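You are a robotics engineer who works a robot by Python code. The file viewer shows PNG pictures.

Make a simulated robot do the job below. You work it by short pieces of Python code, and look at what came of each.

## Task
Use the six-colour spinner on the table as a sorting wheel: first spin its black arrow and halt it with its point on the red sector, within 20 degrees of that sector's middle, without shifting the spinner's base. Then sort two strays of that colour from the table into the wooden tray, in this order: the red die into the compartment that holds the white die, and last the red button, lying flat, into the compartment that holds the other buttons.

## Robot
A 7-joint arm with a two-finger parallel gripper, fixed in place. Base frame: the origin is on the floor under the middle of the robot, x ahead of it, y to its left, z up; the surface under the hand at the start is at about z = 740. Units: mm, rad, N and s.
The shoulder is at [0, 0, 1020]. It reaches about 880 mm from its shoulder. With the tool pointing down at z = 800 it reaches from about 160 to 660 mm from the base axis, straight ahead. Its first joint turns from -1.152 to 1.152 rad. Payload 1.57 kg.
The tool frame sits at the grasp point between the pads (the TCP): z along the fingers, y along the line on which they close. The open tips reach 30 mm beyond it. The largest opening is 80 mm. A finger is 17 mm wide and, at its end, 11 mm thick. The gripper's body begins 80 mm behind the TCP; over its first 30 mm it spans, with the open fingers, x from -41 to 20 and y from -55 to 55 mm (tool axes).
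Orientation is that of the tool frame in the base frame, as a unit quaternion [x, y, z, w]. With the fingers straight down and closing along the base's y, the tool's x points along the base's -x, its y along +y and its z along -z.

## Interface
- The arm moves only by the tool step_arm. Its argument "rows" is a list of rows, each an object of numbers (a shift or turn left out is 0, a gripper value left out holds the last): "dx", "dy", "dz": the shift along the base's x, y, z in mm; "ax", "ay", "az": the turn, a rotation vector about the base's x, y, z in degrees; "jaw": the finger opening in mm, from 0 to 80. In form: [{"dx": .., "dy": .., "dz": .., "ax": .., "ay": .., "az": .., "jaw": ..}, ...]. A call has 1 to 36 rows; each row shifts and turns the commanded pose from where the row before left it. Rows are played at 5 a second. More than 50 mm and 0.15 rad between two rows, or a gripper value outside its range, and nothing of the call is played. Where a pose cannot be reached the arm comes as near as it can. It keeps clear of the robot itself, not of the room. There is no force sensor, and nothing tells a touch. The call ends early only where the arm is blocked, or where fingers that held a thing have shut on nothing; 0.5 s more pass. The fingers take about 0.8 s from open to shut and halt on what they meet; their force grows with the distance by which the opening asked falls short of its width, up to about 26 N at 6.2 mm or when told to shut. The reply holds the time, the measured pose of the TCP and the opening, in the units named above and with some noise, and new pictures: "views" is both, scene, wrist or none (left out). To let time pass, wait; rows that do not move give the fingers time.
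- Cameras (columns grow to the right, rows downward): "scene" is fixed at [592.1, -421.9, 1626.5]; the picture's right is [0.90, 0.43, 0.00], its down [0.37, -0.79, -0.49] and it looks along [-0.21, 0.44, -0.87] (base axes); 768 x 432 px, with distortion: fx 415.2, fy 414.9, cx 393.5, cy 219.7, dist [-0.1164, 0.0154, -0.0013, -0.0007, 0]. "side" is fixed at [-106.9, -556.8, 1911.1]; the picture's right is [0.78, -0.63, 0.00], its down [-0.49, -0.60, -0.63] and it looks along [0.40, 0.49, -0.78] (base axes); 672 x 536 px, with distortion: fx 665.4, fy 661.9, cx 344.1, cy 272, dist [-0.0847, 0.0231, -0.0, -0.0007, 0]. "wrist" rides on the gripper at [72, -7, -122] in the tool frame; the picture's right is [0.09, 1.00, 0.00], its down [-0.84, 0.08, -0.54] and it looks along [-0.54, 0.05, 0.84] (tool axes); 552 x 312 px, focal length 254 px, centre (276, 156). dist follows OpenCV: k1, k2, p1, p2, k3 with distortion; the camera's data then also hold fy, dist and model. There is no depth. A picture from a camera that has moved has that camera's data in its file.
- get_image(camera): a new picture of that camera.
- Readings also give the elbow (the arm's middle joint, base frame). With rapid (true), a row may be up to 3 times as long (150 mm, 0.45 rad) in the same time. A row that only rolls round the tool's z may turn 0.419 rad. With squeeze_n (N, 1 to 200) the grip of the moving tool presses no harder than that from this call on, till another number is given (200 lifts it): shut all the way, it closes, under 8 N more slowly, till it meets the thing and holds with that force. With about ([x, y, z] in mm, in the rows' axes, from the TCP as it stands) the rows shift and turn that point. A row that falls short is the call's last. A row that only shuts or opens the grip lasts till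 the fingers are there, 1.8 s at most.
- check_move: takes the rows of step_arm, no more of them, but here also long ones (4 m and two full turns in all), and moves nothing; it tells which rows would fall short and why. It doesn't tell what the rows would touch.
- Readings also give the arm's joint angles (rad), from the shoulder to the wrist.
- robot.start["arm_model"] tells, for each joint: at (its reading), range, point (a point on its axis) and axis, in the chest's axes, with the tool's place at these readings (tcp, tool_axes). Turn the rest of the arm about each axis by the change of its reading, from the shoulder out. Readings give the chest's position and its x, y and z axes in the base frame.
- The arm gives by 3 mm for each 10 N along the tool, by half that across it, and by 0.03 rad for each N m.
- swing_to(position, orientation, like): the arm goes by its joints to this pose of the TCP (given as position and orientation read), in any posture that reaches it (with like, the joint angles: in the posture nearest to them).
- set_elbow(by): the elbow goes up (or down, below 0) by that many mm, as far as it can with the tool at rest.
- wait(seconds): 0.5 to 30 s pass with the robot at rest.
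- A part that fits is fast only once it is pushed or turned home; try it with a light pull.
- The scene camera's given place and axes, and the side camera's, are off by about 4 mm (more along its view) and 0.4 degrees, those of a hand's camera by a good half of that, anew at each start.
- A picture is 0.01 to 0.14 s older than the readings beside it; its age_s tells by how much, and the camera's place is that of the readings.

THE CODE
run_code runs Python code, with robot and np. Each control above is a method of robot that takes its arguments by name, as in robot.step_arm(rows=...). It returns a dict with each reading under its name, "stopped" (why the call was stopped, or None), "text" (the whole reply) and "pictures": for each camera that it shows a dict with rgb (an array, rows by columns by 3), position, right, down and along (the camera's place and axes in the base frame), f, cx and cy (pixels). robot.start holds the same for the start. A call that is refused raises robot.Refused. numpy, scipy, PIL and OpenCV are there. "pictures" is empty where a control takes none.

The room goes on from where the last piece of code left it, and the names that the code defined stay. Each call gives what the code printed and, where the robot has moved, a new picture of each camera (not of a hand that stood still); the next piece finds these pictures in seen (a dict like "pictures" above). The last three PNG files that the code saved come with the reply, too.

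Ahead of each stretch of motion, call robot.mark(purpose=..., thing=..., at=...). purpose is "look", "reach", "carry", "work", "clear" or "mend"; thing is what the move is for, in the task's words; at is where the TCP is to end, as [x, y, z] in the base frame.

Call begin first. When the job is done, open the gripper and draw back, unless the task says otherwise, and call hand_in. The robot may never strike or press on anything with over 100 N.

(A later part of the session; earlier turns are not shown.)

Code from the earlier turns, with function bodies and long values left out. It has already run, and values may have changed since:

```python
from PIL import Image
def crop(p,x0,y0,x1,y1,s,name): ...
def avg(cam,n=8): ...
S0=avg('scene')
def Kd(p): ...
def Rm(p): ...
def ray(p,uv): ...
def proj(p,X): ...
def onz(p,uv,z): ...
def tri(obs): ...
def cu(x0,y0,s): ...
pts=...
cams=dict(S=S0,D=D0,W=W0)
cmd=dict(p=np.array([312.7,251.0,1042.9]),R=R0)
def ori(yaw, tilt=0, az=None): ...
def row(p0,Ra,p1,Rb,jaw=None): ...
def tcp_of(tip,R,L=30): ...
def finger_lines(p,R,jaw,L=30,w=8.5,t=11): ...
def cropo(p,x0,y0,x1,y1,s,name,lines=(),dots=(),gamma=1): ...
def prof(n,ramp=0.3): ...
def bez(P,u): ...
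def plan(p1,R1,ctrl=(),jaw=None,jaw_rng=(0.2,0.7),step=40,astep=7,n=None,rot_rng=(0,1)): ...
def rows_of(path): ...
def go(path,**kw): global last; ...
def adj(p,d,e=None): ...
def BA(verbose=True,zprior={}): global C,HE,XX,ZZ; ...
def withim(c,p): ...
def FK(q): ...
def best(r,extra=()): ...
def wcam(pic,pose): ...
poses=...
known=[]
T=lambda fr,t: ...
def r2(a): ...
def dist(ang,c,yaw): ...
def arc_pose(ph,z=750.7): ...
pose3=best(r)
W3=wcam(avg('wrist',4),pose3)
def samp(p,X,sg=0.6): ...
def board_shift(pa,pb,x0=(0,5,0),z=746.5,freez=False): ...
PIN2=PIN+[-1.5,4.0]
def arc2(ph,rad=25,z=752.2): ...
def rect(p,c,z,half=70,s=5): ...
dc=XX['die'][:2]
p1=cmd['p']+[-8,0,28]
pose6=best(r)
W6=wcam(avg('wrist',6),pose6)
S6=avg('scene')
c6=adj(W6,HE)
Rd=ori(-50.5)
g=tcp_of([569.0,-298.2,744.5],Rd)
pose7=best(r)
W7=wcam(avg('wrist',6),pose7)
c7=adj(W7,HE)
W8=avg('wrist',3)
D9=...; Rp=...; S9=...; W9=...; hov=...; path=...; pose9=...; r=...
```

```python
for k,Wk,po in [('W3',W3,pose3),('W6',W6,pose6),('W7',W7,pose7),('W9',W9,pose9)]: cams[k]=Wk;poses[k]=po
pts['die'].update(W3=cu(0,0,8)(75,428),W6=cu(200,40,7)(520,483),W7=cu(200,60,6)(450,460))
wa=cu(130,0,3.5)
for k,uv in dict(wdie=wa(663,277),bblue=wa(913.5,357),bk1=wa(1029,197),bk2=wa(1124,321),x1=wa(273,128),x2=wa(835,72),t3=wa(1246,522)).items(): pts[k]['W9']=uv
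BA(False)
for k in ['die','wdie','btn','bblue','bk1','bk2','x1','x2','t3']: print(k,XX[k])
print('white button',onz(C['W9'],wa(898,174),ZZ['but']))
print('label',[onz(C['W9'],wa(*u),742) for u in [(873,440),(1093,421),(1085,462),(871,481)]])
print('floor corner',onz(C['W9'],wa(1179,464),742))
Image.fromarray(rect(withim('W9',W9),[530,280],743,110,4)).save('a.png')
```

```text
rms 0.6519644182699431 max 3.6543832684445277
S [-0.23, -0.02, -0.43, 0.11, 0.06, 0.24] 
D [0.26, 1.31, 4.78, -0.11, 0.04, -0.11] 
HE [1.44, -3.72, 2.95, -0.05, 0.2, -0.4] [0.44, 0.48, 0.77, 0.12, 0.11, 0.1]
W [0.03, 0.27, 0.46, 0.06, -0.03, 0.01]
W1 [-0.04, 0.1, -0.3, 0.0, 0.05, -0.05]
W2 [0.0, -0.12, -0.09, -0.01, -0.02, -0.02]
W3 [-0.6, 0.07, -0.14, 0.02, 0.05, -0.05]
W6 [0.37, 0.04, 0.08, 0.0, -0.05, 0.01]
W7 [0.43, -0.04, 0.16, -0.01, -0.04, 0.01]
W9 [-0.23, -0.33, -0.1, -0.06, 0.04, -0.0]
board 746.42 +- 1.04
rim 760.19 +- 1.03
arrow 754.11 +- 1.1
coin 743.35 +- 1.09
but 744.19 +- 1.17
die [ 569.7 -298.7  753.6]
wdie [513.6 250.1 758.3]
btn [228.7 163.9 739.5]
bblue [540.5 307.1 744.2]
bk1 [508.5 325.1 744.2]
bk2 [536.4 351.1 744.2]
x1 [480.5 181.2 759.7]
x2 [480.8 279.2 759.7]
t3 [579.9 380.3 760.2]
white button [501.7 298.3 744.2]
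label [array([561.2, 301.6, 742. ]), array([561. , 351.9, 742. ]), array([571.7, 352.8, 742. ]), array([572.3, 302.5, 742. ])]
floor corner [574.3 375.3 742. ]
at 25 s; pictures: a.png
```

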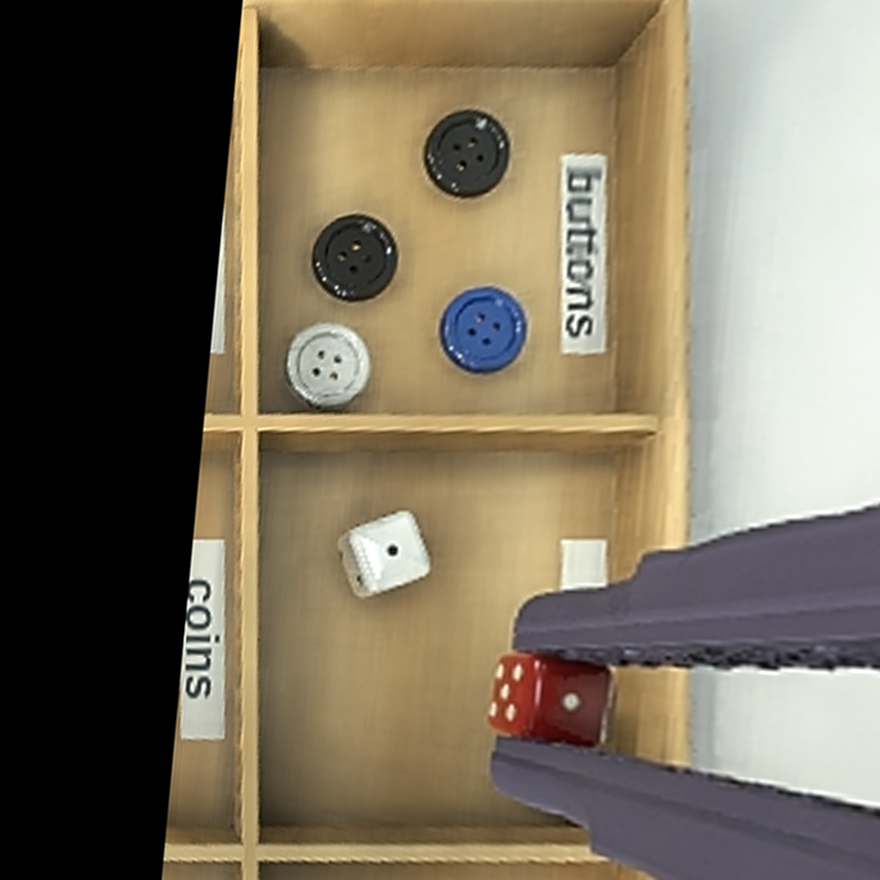

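```python
g=tcp_of([536,214,747.5],Rp)
robot.mark(purpose='carry',thing='red die',at=g.round(1).tolist())
r=go(plan(g,Rp,n=5))
po=best(r);print('tip',po[0]+po[1].apply([0,0,30]))
Wb=avg('wrist',3)
robot.mark(purpose='clear',thing='red die',at=(g+[0,0,45]).round(1).tolist())
r=go([(g,Rp,26)])
Wc=avg('wrist',3)
Image.fromarray(np.hstack([cropo(Wb,210,60,350,190,5,None),cropo(Wc,210,60,350,190,5,None)])).save('a.png')
others=np.array([XX['bblue'][:2],XX['bk1'][:2],XX['bk2'][:2],[501.7,298.3]])
def clear(c,yaw,L=23,rb=10):
    q=(others-c)@r2(yaw);d=np.abs(q)-[8.5,L-1.5]
    fb=(np.linalg.norm(np.maximum(d,0),axis=1)-10.7).min()
    cs=np.array([[8.5,L],[-8.5,L],[8.5,-L],[-8.5,-L]])@r2(yaw).T+c
    w=lambda P:min((P[:,0]-482.7).min(),(575-P[:,0]).min(),(P[:,1]-281.5).min(),(374.5-P[:,1]).min())
    return fb,w(cs),(np.linalg.norm(others-c,axis=1)-10.7-rb).min(),w(c[None])-rb
for lo,hi in [(490,525),(525,566)]:
  for yaw in range(-90,91,15):
    b=max(((min(clear(np.array([x,y],float),yaw)),x,y) for x in range(lo,hi) for y in range(315,366)))
    print(yaw,np.round(b,1),np.round(clear(np.array(b[1:],float),yaw),1))
bc=XX['btn'][:2]
Image.fromarray(np.hstack([rect(withim('S',S9),bc,739.5,35,10),rect(withim('D',D9),bc,739.5,35,10)])).save('b.png')
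```

```text
time: 26.6
position: [536.8, 214.9, 776.8]
orientation: [0.09, 0.996, -0.001, -0.001]
grip_width: 15.4
joint angles: [-0.38, 0.944, 0.316, 0.988, 0.0, 0.897, 0.559]
elbow: [310.1, 123.1, 1157.3]
joints allow a turn about the tool's z of: [2.443, -3.491]
chest position: [-0.7, -0.7, 1020.3]
chest axes: [[1.0, 0.0, 0.0], [0.0, 1.0, 0.0], [0.0, 0.0, 1.0]]
stopped None cmd [536.  214.  777.5] err [ 0.8  0.9 -0.7] rot err [-0.1, 0.12, -0.33]
tip [536.6 214.5 746.9]
time: 27.1
position: [536.8, 214.7, 777.4]
orientation: [0.09, 0.996, -0.001, -0.001]
grip_width: 26.1
joint angles: [-0.38, 0.941, 0.318, 0.991, 0.0, 0.892, 0.559]
elbow: [310.1, 123.1, 1157.3]
joints allow a turn about the tool's z of: [2.443, -3.491]
chest position: [-0.7, -0.7, 1020.3]
chest axes: [[1.0, 0.0, 0.0], [0.0, 1.0, 0.0], [0.0, 0.0, 1.0]]
stopped None cmd [536.  214.  777.5] err [ 0.8  0.7 -0.1] rot err [-0.1, 0.12, -0.33]
-90 [ -0.5 506.  365. ] [-0.3  0.3 12.7 -0.5]
-75 [ -1. 507. 361.] [-1.  -0.7 10.3  3.5]
-60 [ -0.4 507.  356. ] [-0.2 -0.4  9.1  8.5]
-45 [  0.9 506.  351. ] [ 0.9  1.   5.3 13.3]
-30 [ -0.6 501.  350. ] [-0.3 -0.6  5.3  8.3]
-15 [ -0.9 496.  350. ] [-0.7 -0.9  7.2  3.3]
0 [ -1.1 492.  352. ] [-1.1 -0.5 10.9 -0.7]
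15 [ -2.5 522.  340. ] [-2.4 10.1 -2.5 24.5]
30 [ -0.7 515.  351. ] [-0.6 -0.7  0.7 13.5]
45 [ -0.5 514.  347. ] [-0.5  5.2  1.9 17.5]
60 [ -0.9 506.  348. ] [-0.8 -0.9  2.3 13.3]
75 [ -1.1 506.  361. ] [-0.3 -1.1 11.2  3.5]
90 [ -0.5 506.  365. ] [-0.3  0.3 12.7 -0.5]
-90 [  2.7 549.  329. ] [ 2.7  3.   2.8 16. ]
-75 [  2. 547. 331.] [ 2.2  3.6  2.  18. ]
-60 [  0.3 543.  331. ] [ 0.3  7.8  0.5 22. ]
-45 [ -0.3 553.  339. ] [ 0.5 -0.3 -0.1 12. ]
-30 [  1.3 554.  338. ] [ 1.3  2.1  1.3 11. ]
-15 [  2.9 557.  339. ] [2.9 3.8 3.2 8. ]
0 [  4.4 560.  342. ] [4.4 6.5 4.6 5. ]
15 [  1.8 559.  348. ] [1.9 1.8 2.1 6. ]
30 [  0.9 555.  323. ] [ 1.3  1.1  0.9 10. ]
45 [ -0.6 553.  323. ] [-0.6 -0.3 -0.4 12. ]
60 [ -1.2 552.  323. ] [-0.6 -1.2 -1.  13. ]
75 [  0.8 549.  327. ] [ 0.8  1.6  1.  16. ]
90 [  2.7 549.  329. ] [ 2.7  3.   2.8 16. ]
at 27 s; pictures: scene, wrist, side, a.png, b.png
```

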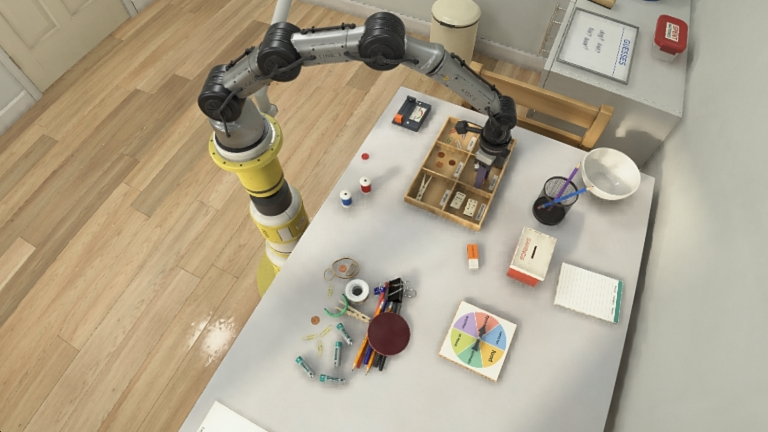

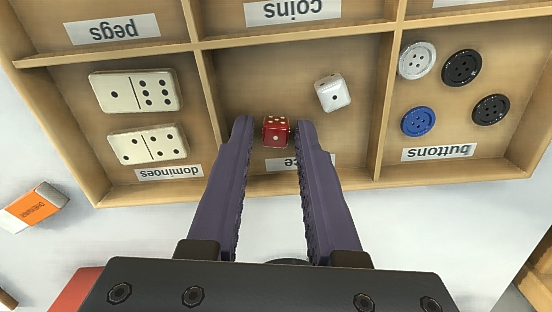

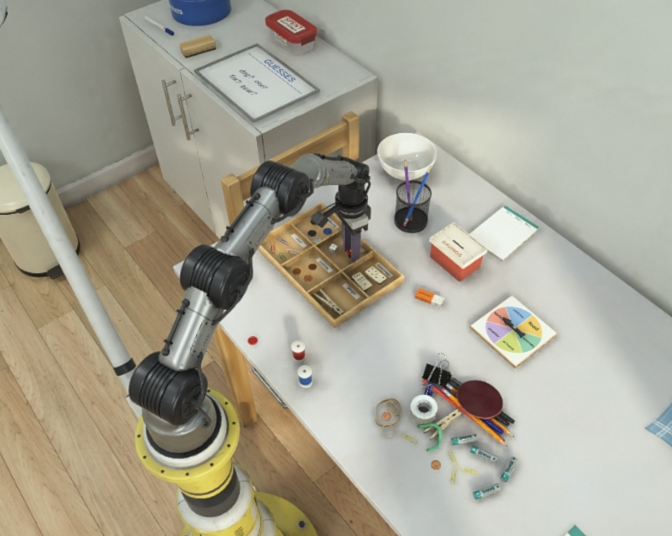

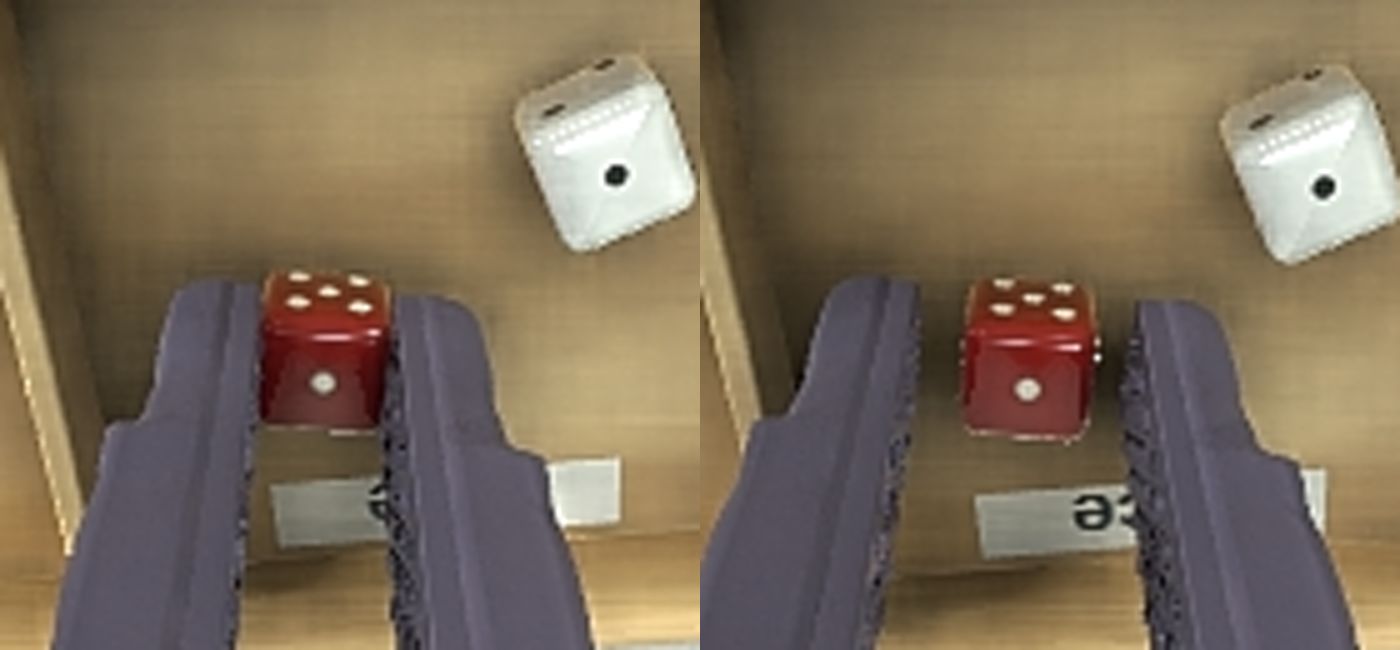

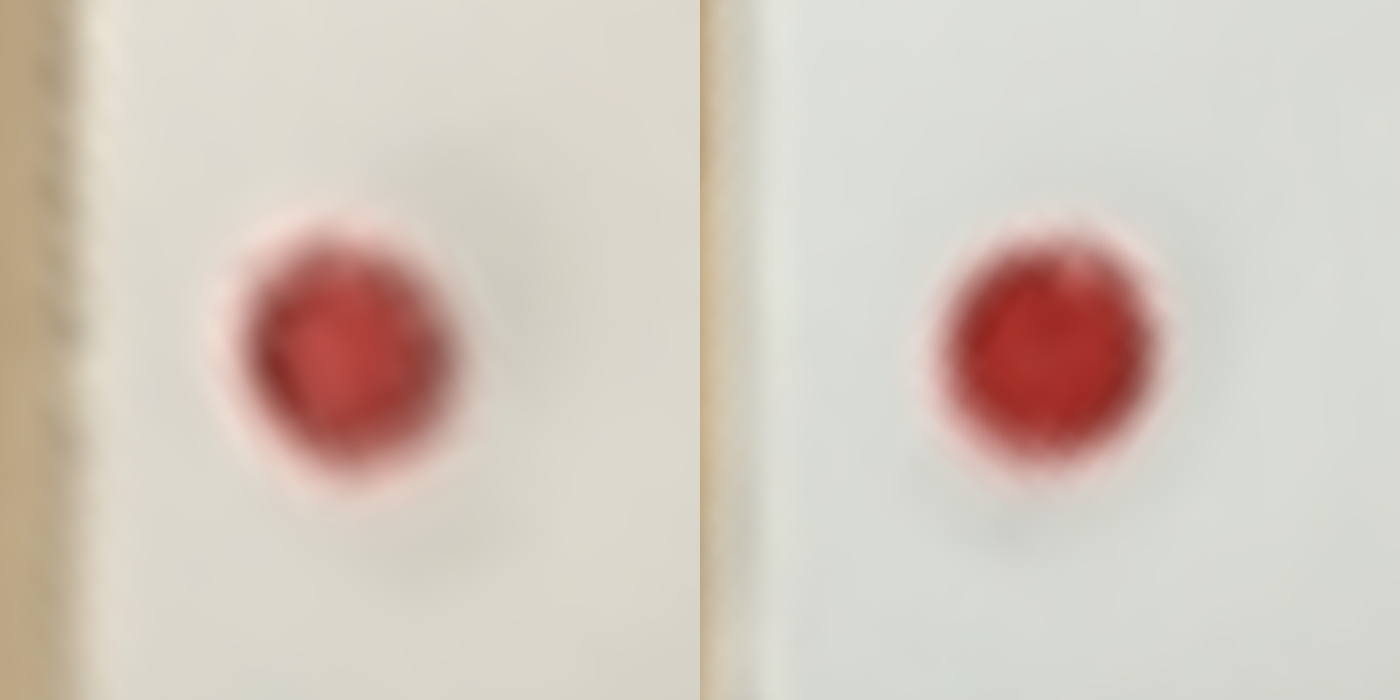

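```python
p1=cmd['p']+[0,0,32]
robot.mark(purpose='clear',thing='red die',at=p1.round(1).tolist())
r=go(plan(p1,cmd['R'],n=3))
Rb=ori(0)
hov=tcp_of([228.7,163.9,766],Rb)
path=plan(hov,Rb,ctrl=[cmd['p']+[-40,-6,60],hov+[15,3,95]],jaw=38,jaw_rng=(.2,.5),step=42)
print(len(path),robot.check_move(rows=rows_of(path+[(tcp_of([228.7,163.9,738],Rb),Rb,None)]))['text'])
robot.mark(purpose='reach',thing='red button',at=[228.7,163.9,768.5])
r=go(path)
pose10=best(r);W10=wcam(avg('wrist',6),pose10);c10=adj(W10,HE);S10=avg('scene');D10=avg('side')
print('tip',pose10[0]+pose10[1].apply([0,0,30]),FK(r['joint angles'])[0])
fl=finger_lines(*pose10,r['grip_width'])
cropo(c10,200,50,360,170,7,'a.png',fl,[XX['btn']])
Image.fromarray(np.hstack([cropo(withim('S',S10),340,125,390,175,13,None,fl,[XX['btn']]),cropo(withim('D',D10),225,305,275,355,13,None,fl,[XX['btn']])])).save('b.png')
```

```text
time: 28.1
position: [535.8, 215.9, 808.8]
orientation: [0.09, 0.996, 0.0, 0.0]
grip_width: 26.1
joint angles: [-0.382, 0.89, 0.304, 1.011, 0.0, 0.937, 0.56]
elbow: [302.1, 122.7, 1178.6]
joints allow a turn about the tool's z of: [2.443, -3.491]
chest position: [-0.7, -0.7, 1020.3]
chest axes: [[1.0, 0.0, 0.0], [0.0, 1.0, 0.0], [0.0, 0.0, 1.0]]
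stopped None cmd [536.  214.  809.5] err [-0.2  1.9 -0.7] rot err [0.0, 0.0, -0.33]
11 every row is in reach
time: 30.7
position: [227.9, 163.3, 796.0]
orientation: [0.001, 1.0, 0.001, 0.002]
grip_width: 39.2
joint angles: [-0.621, 0.162, 0.733, 2.037, -0.003, 0.206, 0.628]
elbow: [154.2, 111.2, 1296.7]
joints allow a turn about the tool's z of: [2.269, -3.665]
chest position: [-0.7, -0.7, 1020.3]
chest axes: [[1.0, 0.0, 0.0], [0.0, 1.0, 0.0], [0.0, 0.0, 1.0]]
stopped None cmd [228.7 163.9 796. ] err [-0.8 -0.6  0. ] rot err [0.11, -0.23, -0.11]
tip [228.6 163.5 766.4] [228.7 163.5 796.5]
at 31 s; pictures: scene, wrist, side, a.png, b.png
```

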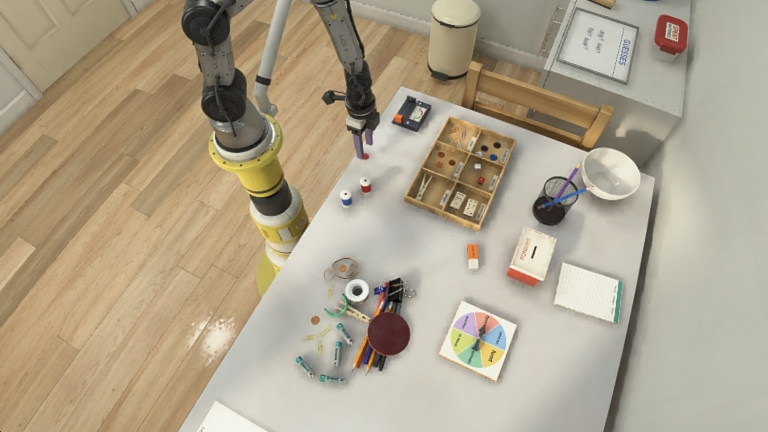

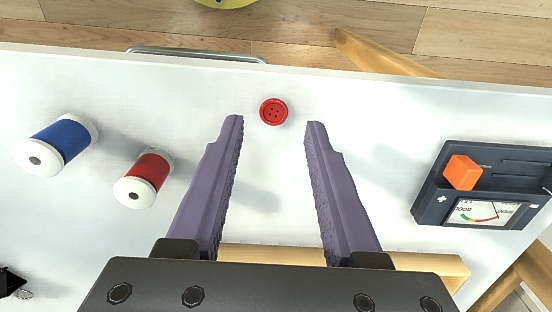

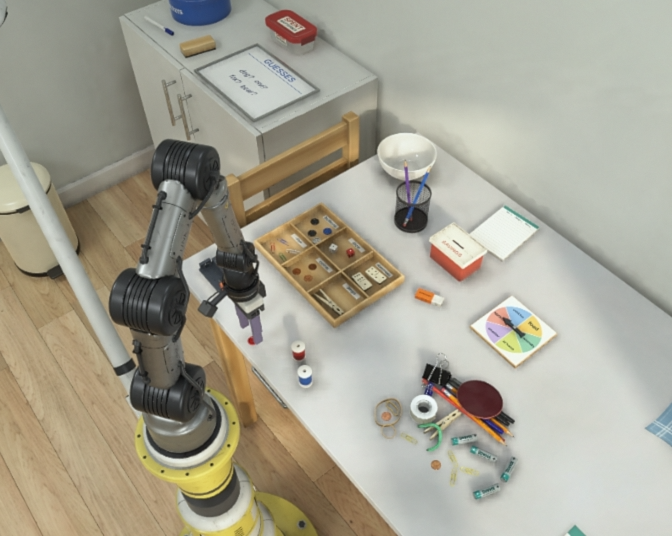

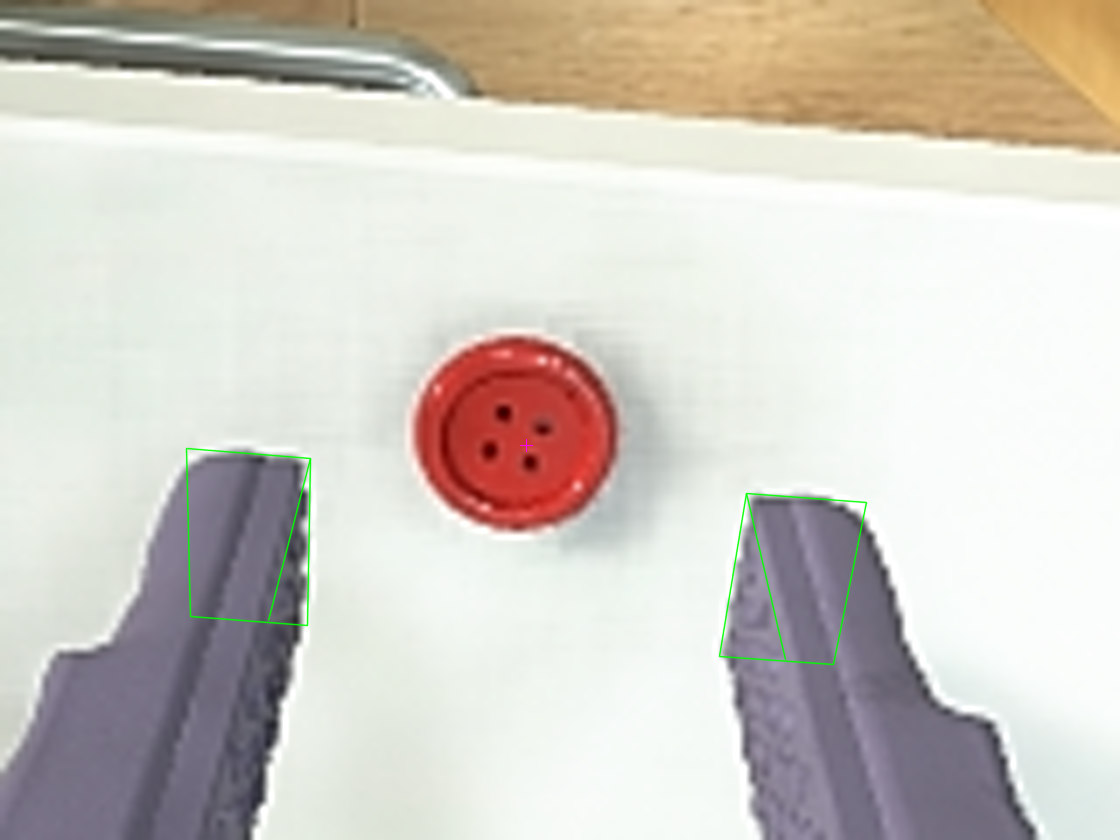

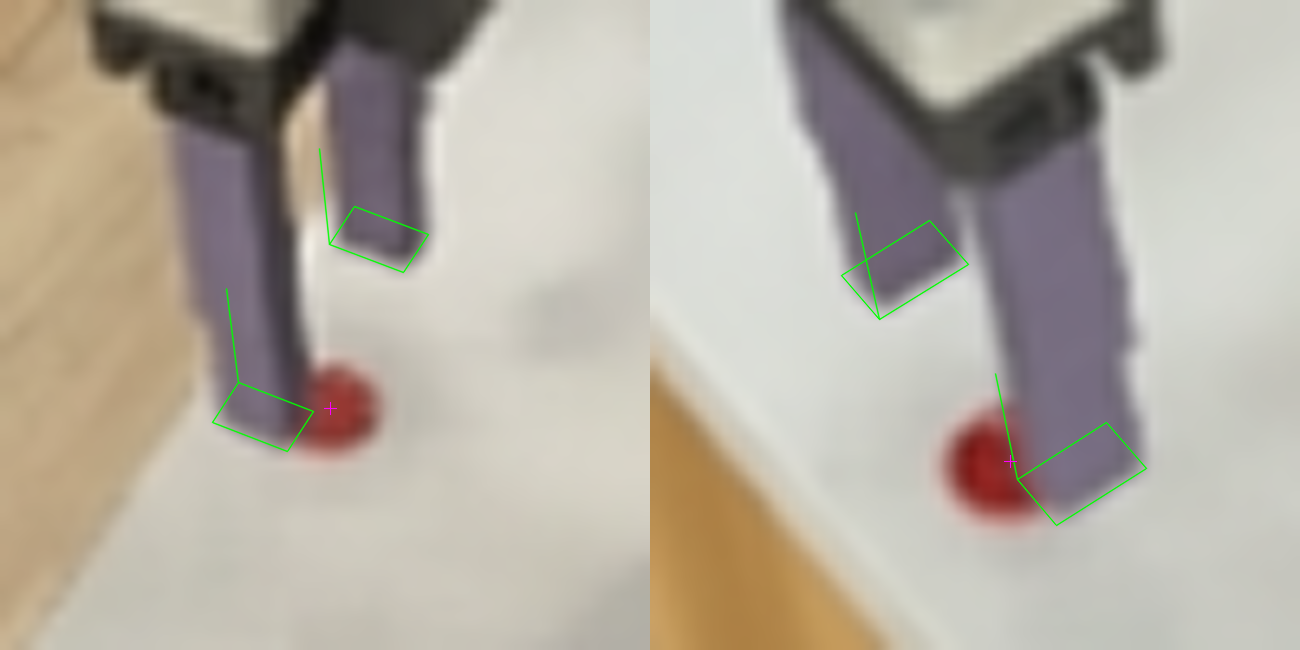

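```python
def dark_centroid(p,uv,rad=6):
    g=p['rgb'].astype(float).mean(2);yy,xx=np.mgrid[:g.shape[0],:g.shape[1]]
    for _ in range(3):
        m=(xx-uv[0])**2+(yy-uv[1])**2<=rad**2;w=np.clip(180-g,0,60)*m
        uv=np.array([(w*xx).sum(),(w*yy).sum()])/w.sum()
    return uv
cams['W10']=W10;poses['W10']=pose10
pts['btn']['W10']=cu(200,50,7)(516,436)
pts['spoolR']['W10']=dark_centroid(W10,[133,196],8);pts['spoolB']['W10']=dark_centroid(W10,[35,160],9)
print(pts['spoolR']['W10'],pts['spoolB']['W10'])
for s in (-1,1):
    X=T('W10',[0,s*25.1,30])
    known.append(('S','W10',X,proj(C['S'],X)[0]+[.1,-.35],.4));known.append(('D','W10',X,proj(C['D'],X)[0]+[0,-.45],.4))
BA(False)
for k in ['die','wdie','btn','spoolR','spoolB']: print(k,XX[k])
wq=cu(200,50,7);print(np.linalg.norm(onz(C['W10'],wq(415,428),739.5)-onz(C['W10'],wq(619,440),739.5)))
```

```text
[133.1 195.5] [ 34.6 160.3]
rms 0.6394389551019458 max 3.658019486259069
S [-0.27, -0.19, -0.46, 0.13, 0.06, 0.27] 
D [0.28, 1.43, 4.61, -0.11, 0.05, -0.08] 
HE [1.5, -3.75, 3.09, -0.03, 0.2, -0.37] [0.42, 0.46, 0.7, 0.11, 0.1, 0.09]
W [-0.08, 0.21, 0.31, 0.05, -0.01, 0.02]
W1 [-0.03, 0.07, -0.3, 0.0, 0.05, -0.05]
W2 [0.03, -0.18, -0.12, -0.01, -0.02, -0.02]
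W3 [-0.58, 0.09, -0.15, 0.02, 0.05, -0.05]
W6 [0.4, 0.02, 0.09, -0.0, -0.05, 0.02]
W7 [0.45, -0.06, 0.18, -0.01, -0.05, 0.01]
W9 [-0.33, -0.37, -0.17, -0.07, 0.06, -0.0]
W10 [0.12, 0.21, 0.22, 0.03, -0.03, 0.0]
board 746.18 +- 0.96
rim 759.83 +- 0.94
arrow 753.87 +- 1.02
coin 742.95 +- 0.99
but 743.81 +- 1.09
die [ 569.9 -298.8  753.4]
wdie [513.6 250.1 757.9]
btn [228.3 163.2 739.4]
spoolR [280.9  69.8 780.2]
spoolB [255.5  14.8 780.4]
21.404104765045783
at 31 s; pictures: none, as the robot has not moved
```

```python
g=tcp_of([228.3,163.4,738.0],Rb)
robot.mark(purpose='reach',thing='red button',at=g.round(1).tolist())
r=go(plan(g,Rb,jaw=31,jaw_rng=(0,.8),n=5))
pose11=best(r);W11=wcam(avg('wrist',6),pose11);c11=adj(W11,HE);S11=avg('scene');D11=avg('side')
print('tip',pose11[0]+pose11[1].apply([0,0,30]),FK(r['joint angles'])[0])
fl=finger_lines(*pose11,r['grip_width'])
cropo(c11,200,70,360,180,7,'a.png',fl,[XX['btn']])
Image.fromarray(np.hstack([cropo(withim('S',S11),340,125,390,175,13,None,fl,[XX['btn']]),cropo(withim('D',D11),225,305,275,355,13,None,fl,[XX['btn']])])).save('b.png')
```

```text
time: 32.0
position: [228.2, 162.2, 770.1]
orientation: [0.001, 1.0, 0.0, 0.0]
grip_width: 31.8
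joint angles: [-0.621, 0.225, 0.78, 2.0, 0.002, 0.136, 0.621]
elbow: [176.1, 123.4, 1276.9]
joints allow a turn about the tool's z of: [5.236, -6.283]
chest position: [-0.8, -0.8, 1020.3]
chest axes: [[1.0, 0.0, 0.0001], [0.0, 1.0, 0.0001], [-0.0001, -0.0001, 1.0]]
stopped None cmd [228.3 163.4 768. ] err [-0.1 -1.2  2.1] rot err [0.0, 0.0, -0.11]
tip [228.2 163.  740.2] [228.2 163.4 770.2]
at 32 s; pictures: scene, wrist, side, a.png, b.png
```

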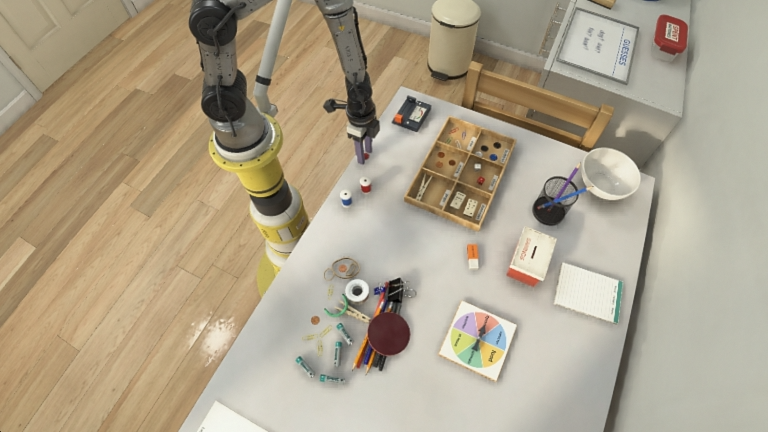

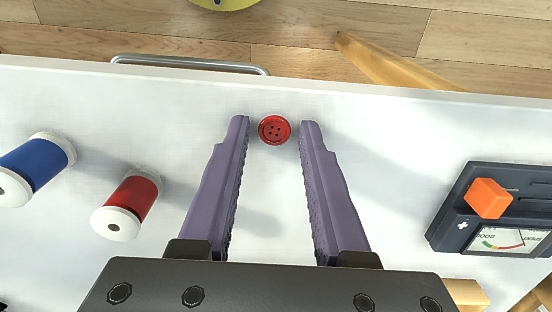

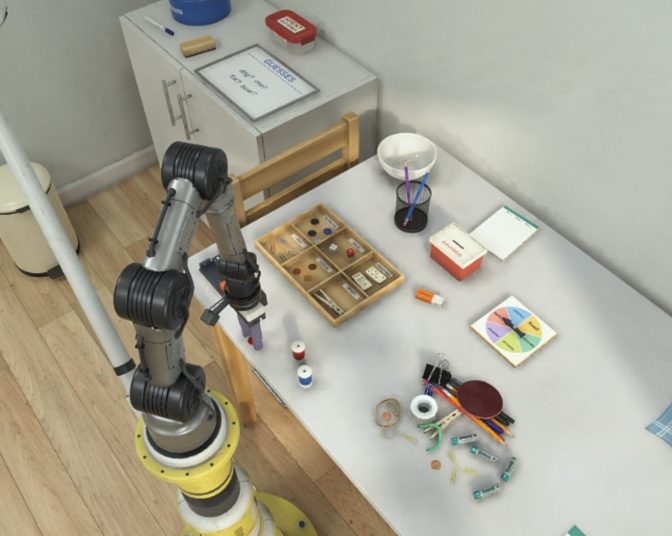

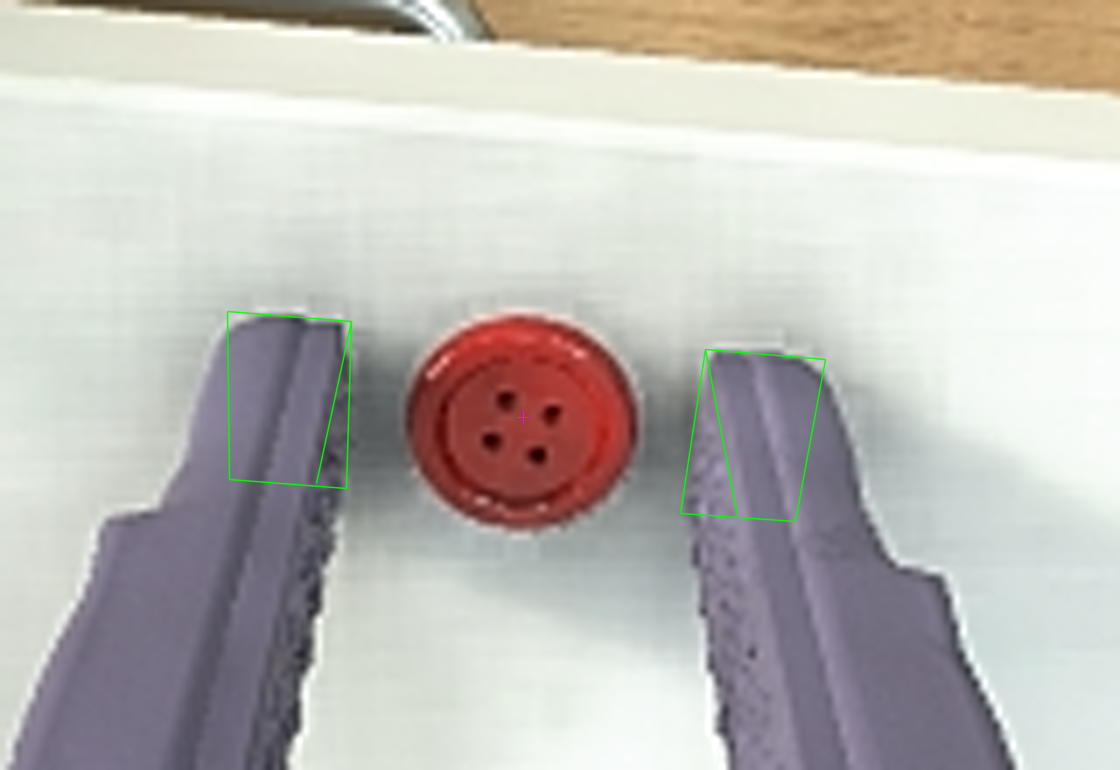

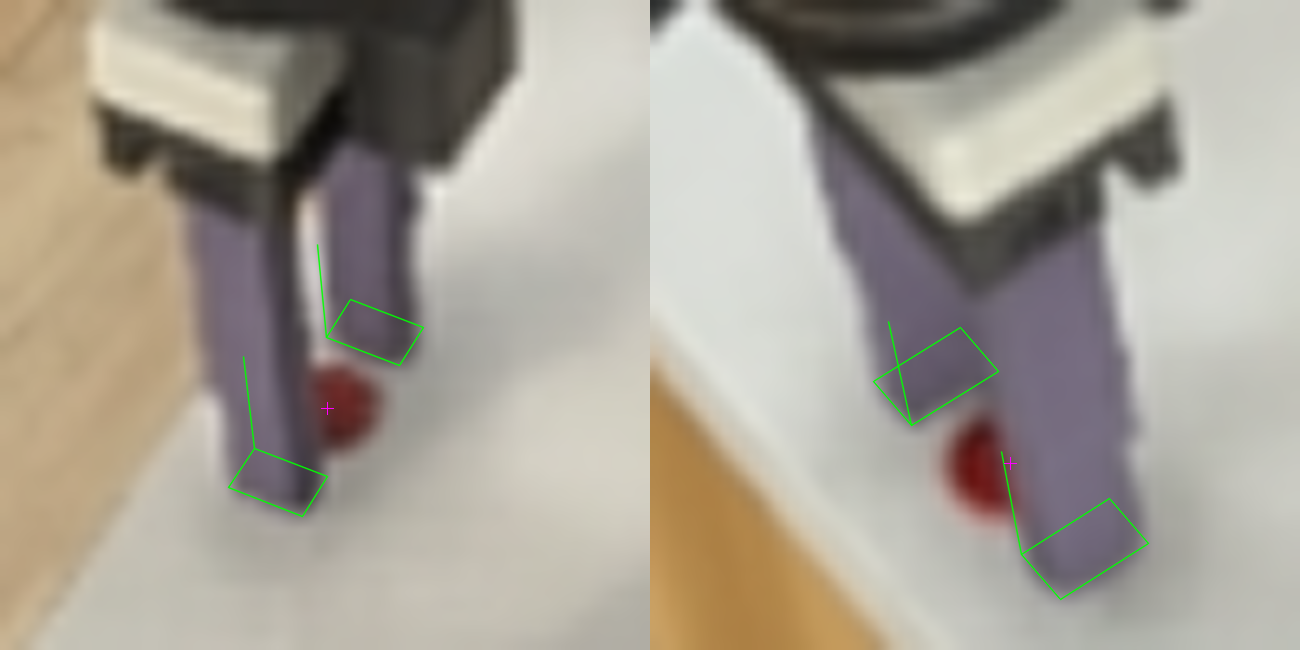

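```python
g=tcp_of([228.3,163.4,739.9],Rb)
robot.mark(purpose='reach',thing='red button',at=g.round(1).tolist())
r=go([(g,Rb,None),(g,Rb,0)],squeeze_n=10)
pose12=best(r);W12=wcam(avg('wrist',6),pose12);c12=adj(W12,HE)
print('tip',pose12[0]+pose12[1].apply([0,0,30]),FK(r['joint angles'])[0])
cropo(c12,200,70,360,180,7,'a.png',finger_lines(*pose12,r['grip_width']),[XX['btn']])
```

```text
time: 33.1
position: [228.2, 164.3, 769.2]
orientation: [0.001, 1.0, 0.0, 0.0]
grip_width: 21.0
joint angles: [-0.62, 0.227, 0.778, 1.997, 0.0, 0.138, 0.621]
elbow: [176.1, 123.4, 1276.9]
joints allow a turn about the tool's z of: [5.236, -6.283]
chest position: [-0.7, -0.7, 1020.3]
chest axes: [[1.0, 0.0, 0.0], [0.0, 1.0, 0.0], [0.0, 0.0, 1.0]]
stopped None cmd [228.3 163.4 769.9] err [-0.1  0.9 -0.7] rot err [0.0, 0.0, -0.11]
tip [229.1 164.1 740. ] [229.6 163.9 770.4]
at 33 s; pictures: scene, wrist, side, a.png
```

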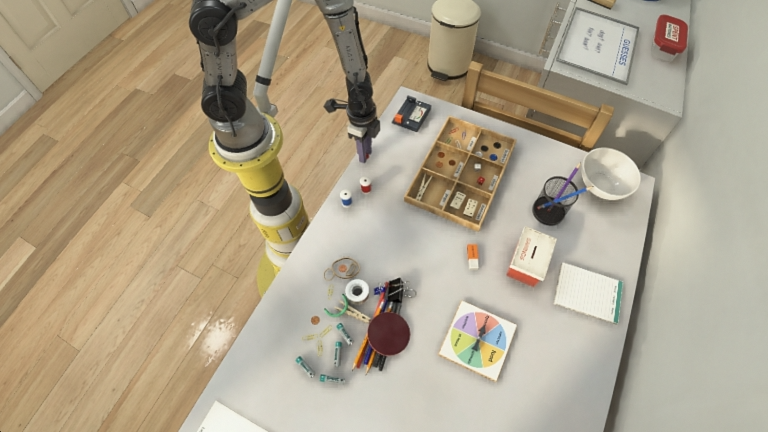

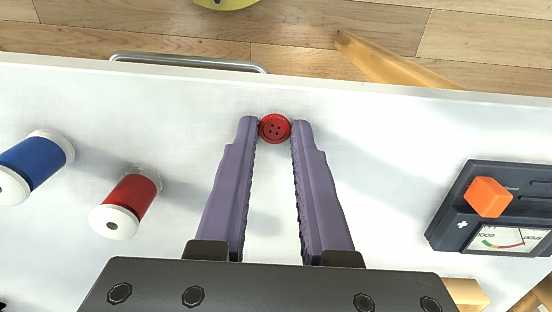

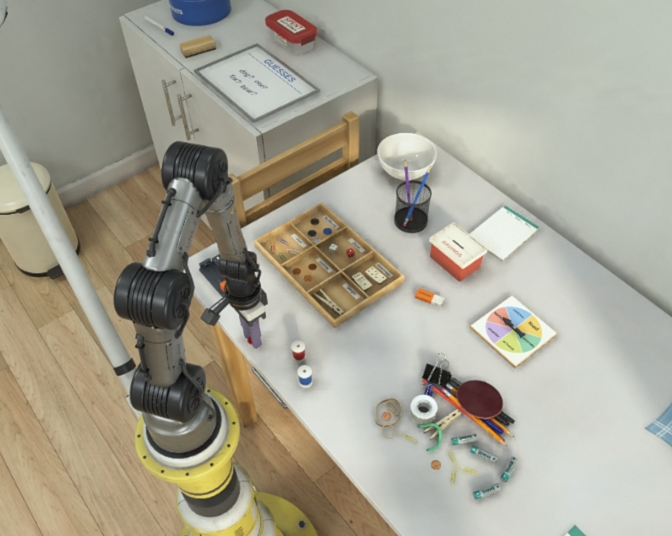

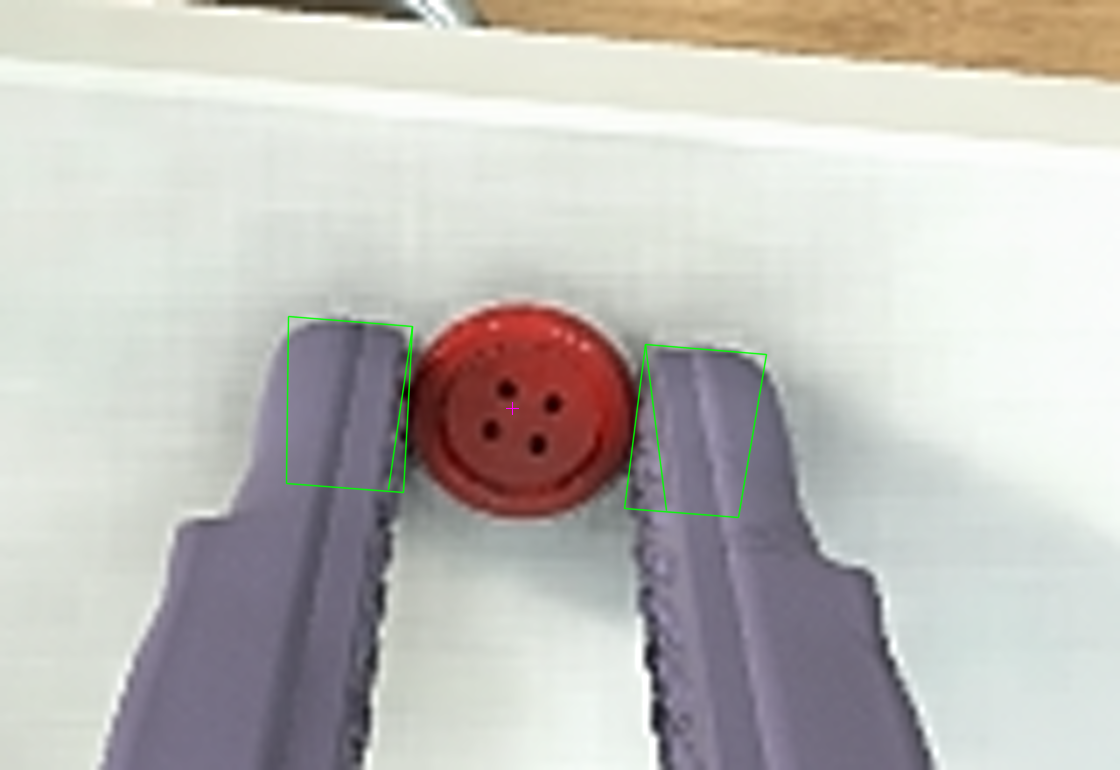

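```python
hov=tcp_of([559,341,773],Rb)
path=plan(hov,Rb,ctrl=[cmd['p']+[0,0,130],hov+[-20,-10,95]],step=34)
print(len(path),robot.check_move(rows=rows_of(path+[(tcp_of([559,341,745],Rb),Rb,None)]))['text'])
print([np.round(p[0]-[0,0,30]).tolist() for p in path])
robot.mark(purpose='carry',thing='red button',at=[559.5,341.5,775])
r=go(path)
pose13=best(r);W13=wcam(avg('wrist',6),pose13);c13=adj(W13,HE)
print('tip',pose13[0]+pose13[1].apply([0,0,30]),FK(r['joint angles'])[0])
cropo(c13,160,10,400,180,5,'a.png',finger_lines(tcp_of([559.5,341.5,742],Rb),Rb,25),[XX[k] for k in ['t3','x2','bblue','bk1','bk2','wdie']])
```

```text
17 every row is in reach
[[228.0, 163.0, 745.0], [231.0, 165.0, 760.0], [240.0, 170.0, 780.0], [258.0, 180.0, 801.0], [283.0, 193.0, 817.0], [311.0, 208.0, 828.0], [340.0, 224.0, 835.0], [369.0, 239.0, 840.0], [398.0, 255.0, 841.0], [428.0, 271.0, 840.0], [457.0, 287.0, 837.0], [486.0, 302.0, 830.0], [513.0, 317.0, 820.0], [536.0, 329.0, 806.0], [551.0, 337.0, 791.0], [558.0, 340.0, 778.0], [559.0, 341.0, 773.0]]
time: 36.8
position: [560.0, 343.0, 802.5]
orientation: [0.001, 1.0, 0.0, 0.0]
grip_width: 21.0
joint angles: [-0.55, 1.368, -0.009, 0.464, 0.0, 1.319, 0.55]
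elbow: [312.9, 190.2, 1069.3]
joints allow a turn about the tool's z of: [2.443, -3.491]
chest position: [-0.7, -0.7, 1020.3]
chest axes: [[1.0, 0.0, 0.0], [0.0, 1.0, 0.0], [0.0, 0.0, 1.0]]
stopped None cmd [559. 341. 803.] err [ 1.   2.  -0.5] rot err [0.0, 0.0, -0.11]
tip [559.5 342.9 772.4] [559.2 342.9 802.4]
at 37 s; pictures: scene, wrist, side, a.png
```

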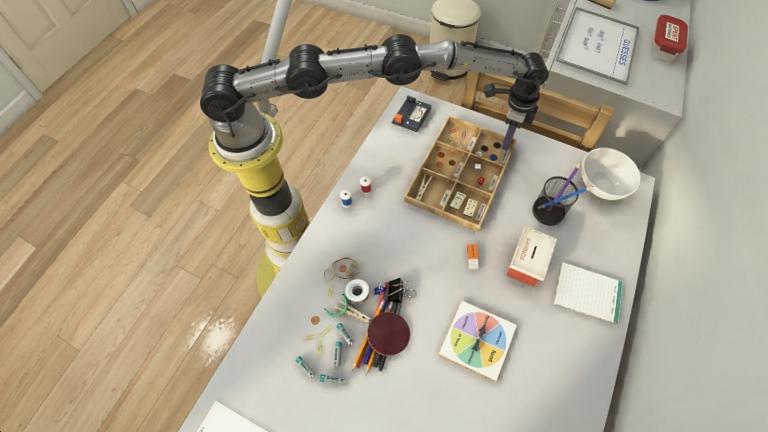

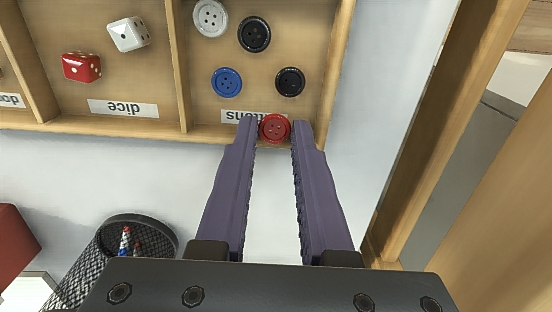

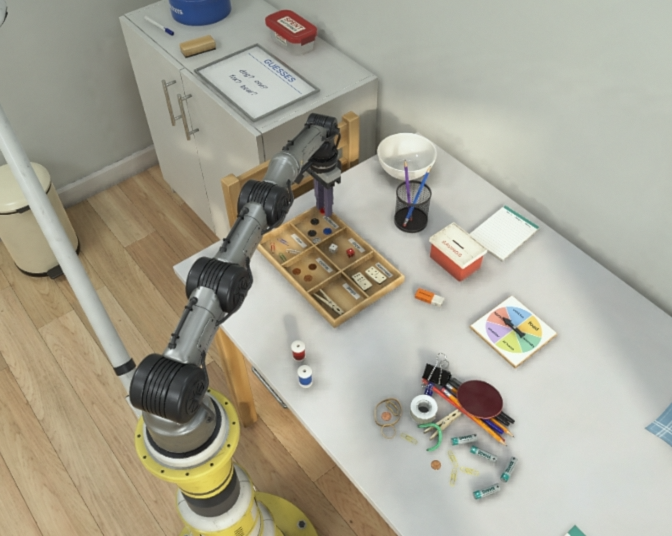

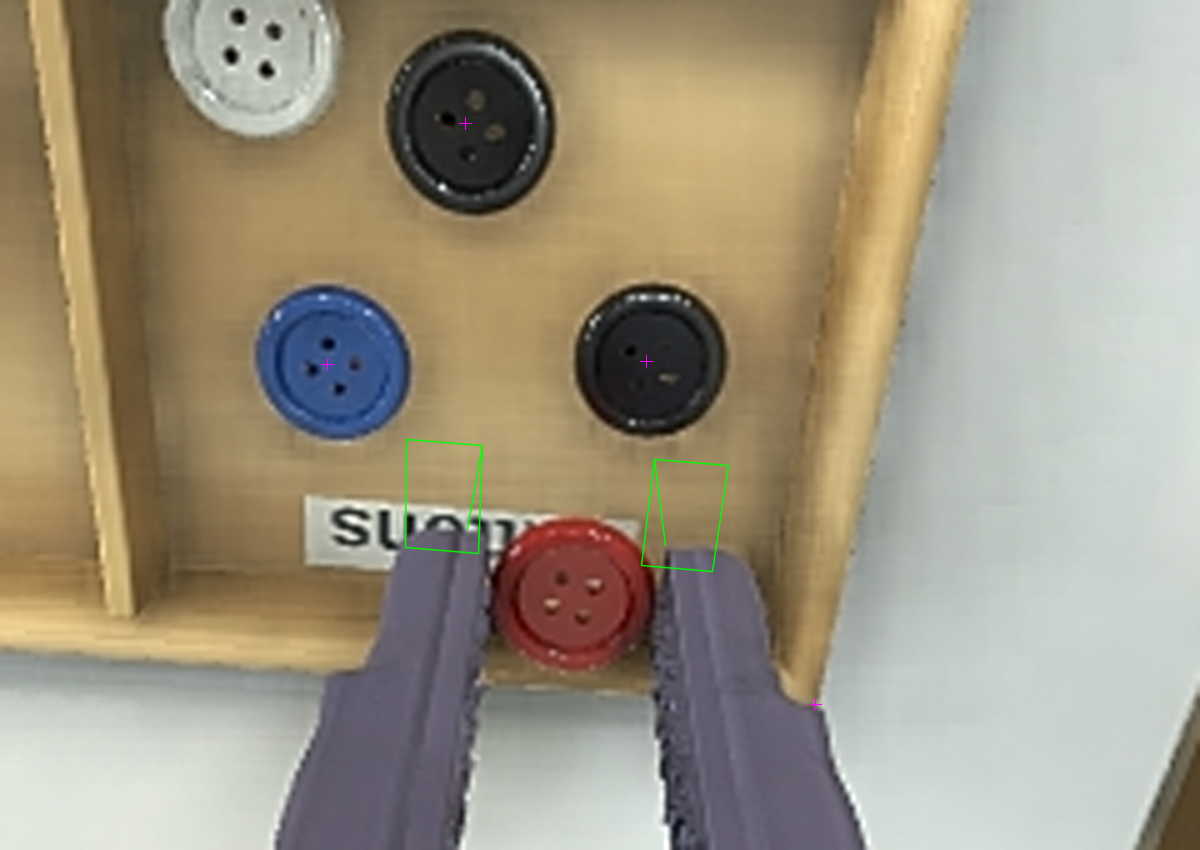

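```python
g=tcp_of([559.2,340.3,745.3],Rb)
robot.mark(purpose='carry',thing='red button',at=g.round(1).tolist())
r=go(plan(g,Rb,n=6))
pose14=best(r);W14=wcam(avg('wrist',6),pose14);c14=adj(W14,HE)
print('tip',pose14[0]+pose14[1].apply([0,0,30]),FK(r['joint angles'])[0])
cropo(c14,160,20,400,190,5,'a.png',[],[XX[k] for k in ['t3','x2','bblue','bk1','bk2','wdie']])
```

```text
time: 38.5
position: [561.0, 340.1, 775.0]
orientation: [0.001, 1.0, 0.0, 0.0]
grip_width: 21.0
joint angles: [-0.546, 1.401, 0.005, 0.457, 0.0, 1.276, 0.548]
elbow: [315.1, 191.0, 1050.8]
joints allow a turn about the tool's z of: [2.443, -3.491]
chest position: [-0.7, -0.7, 1020.3]
chest axes: [[1.0, 0.0, 0.0], [0.0, 1.0, 0.0], [0.0, 0.0, 1.0]]
stopped None cmd [559.2 340.3 775.3] err [ 1.8 -0.2 -0.3] rot err [0.0, 0.0, -0.11]
tip [560.8 340.5 745.7] [560.7 340.7 776.1]
at 38 s; pictures: scene, wrist, side, a.png
```

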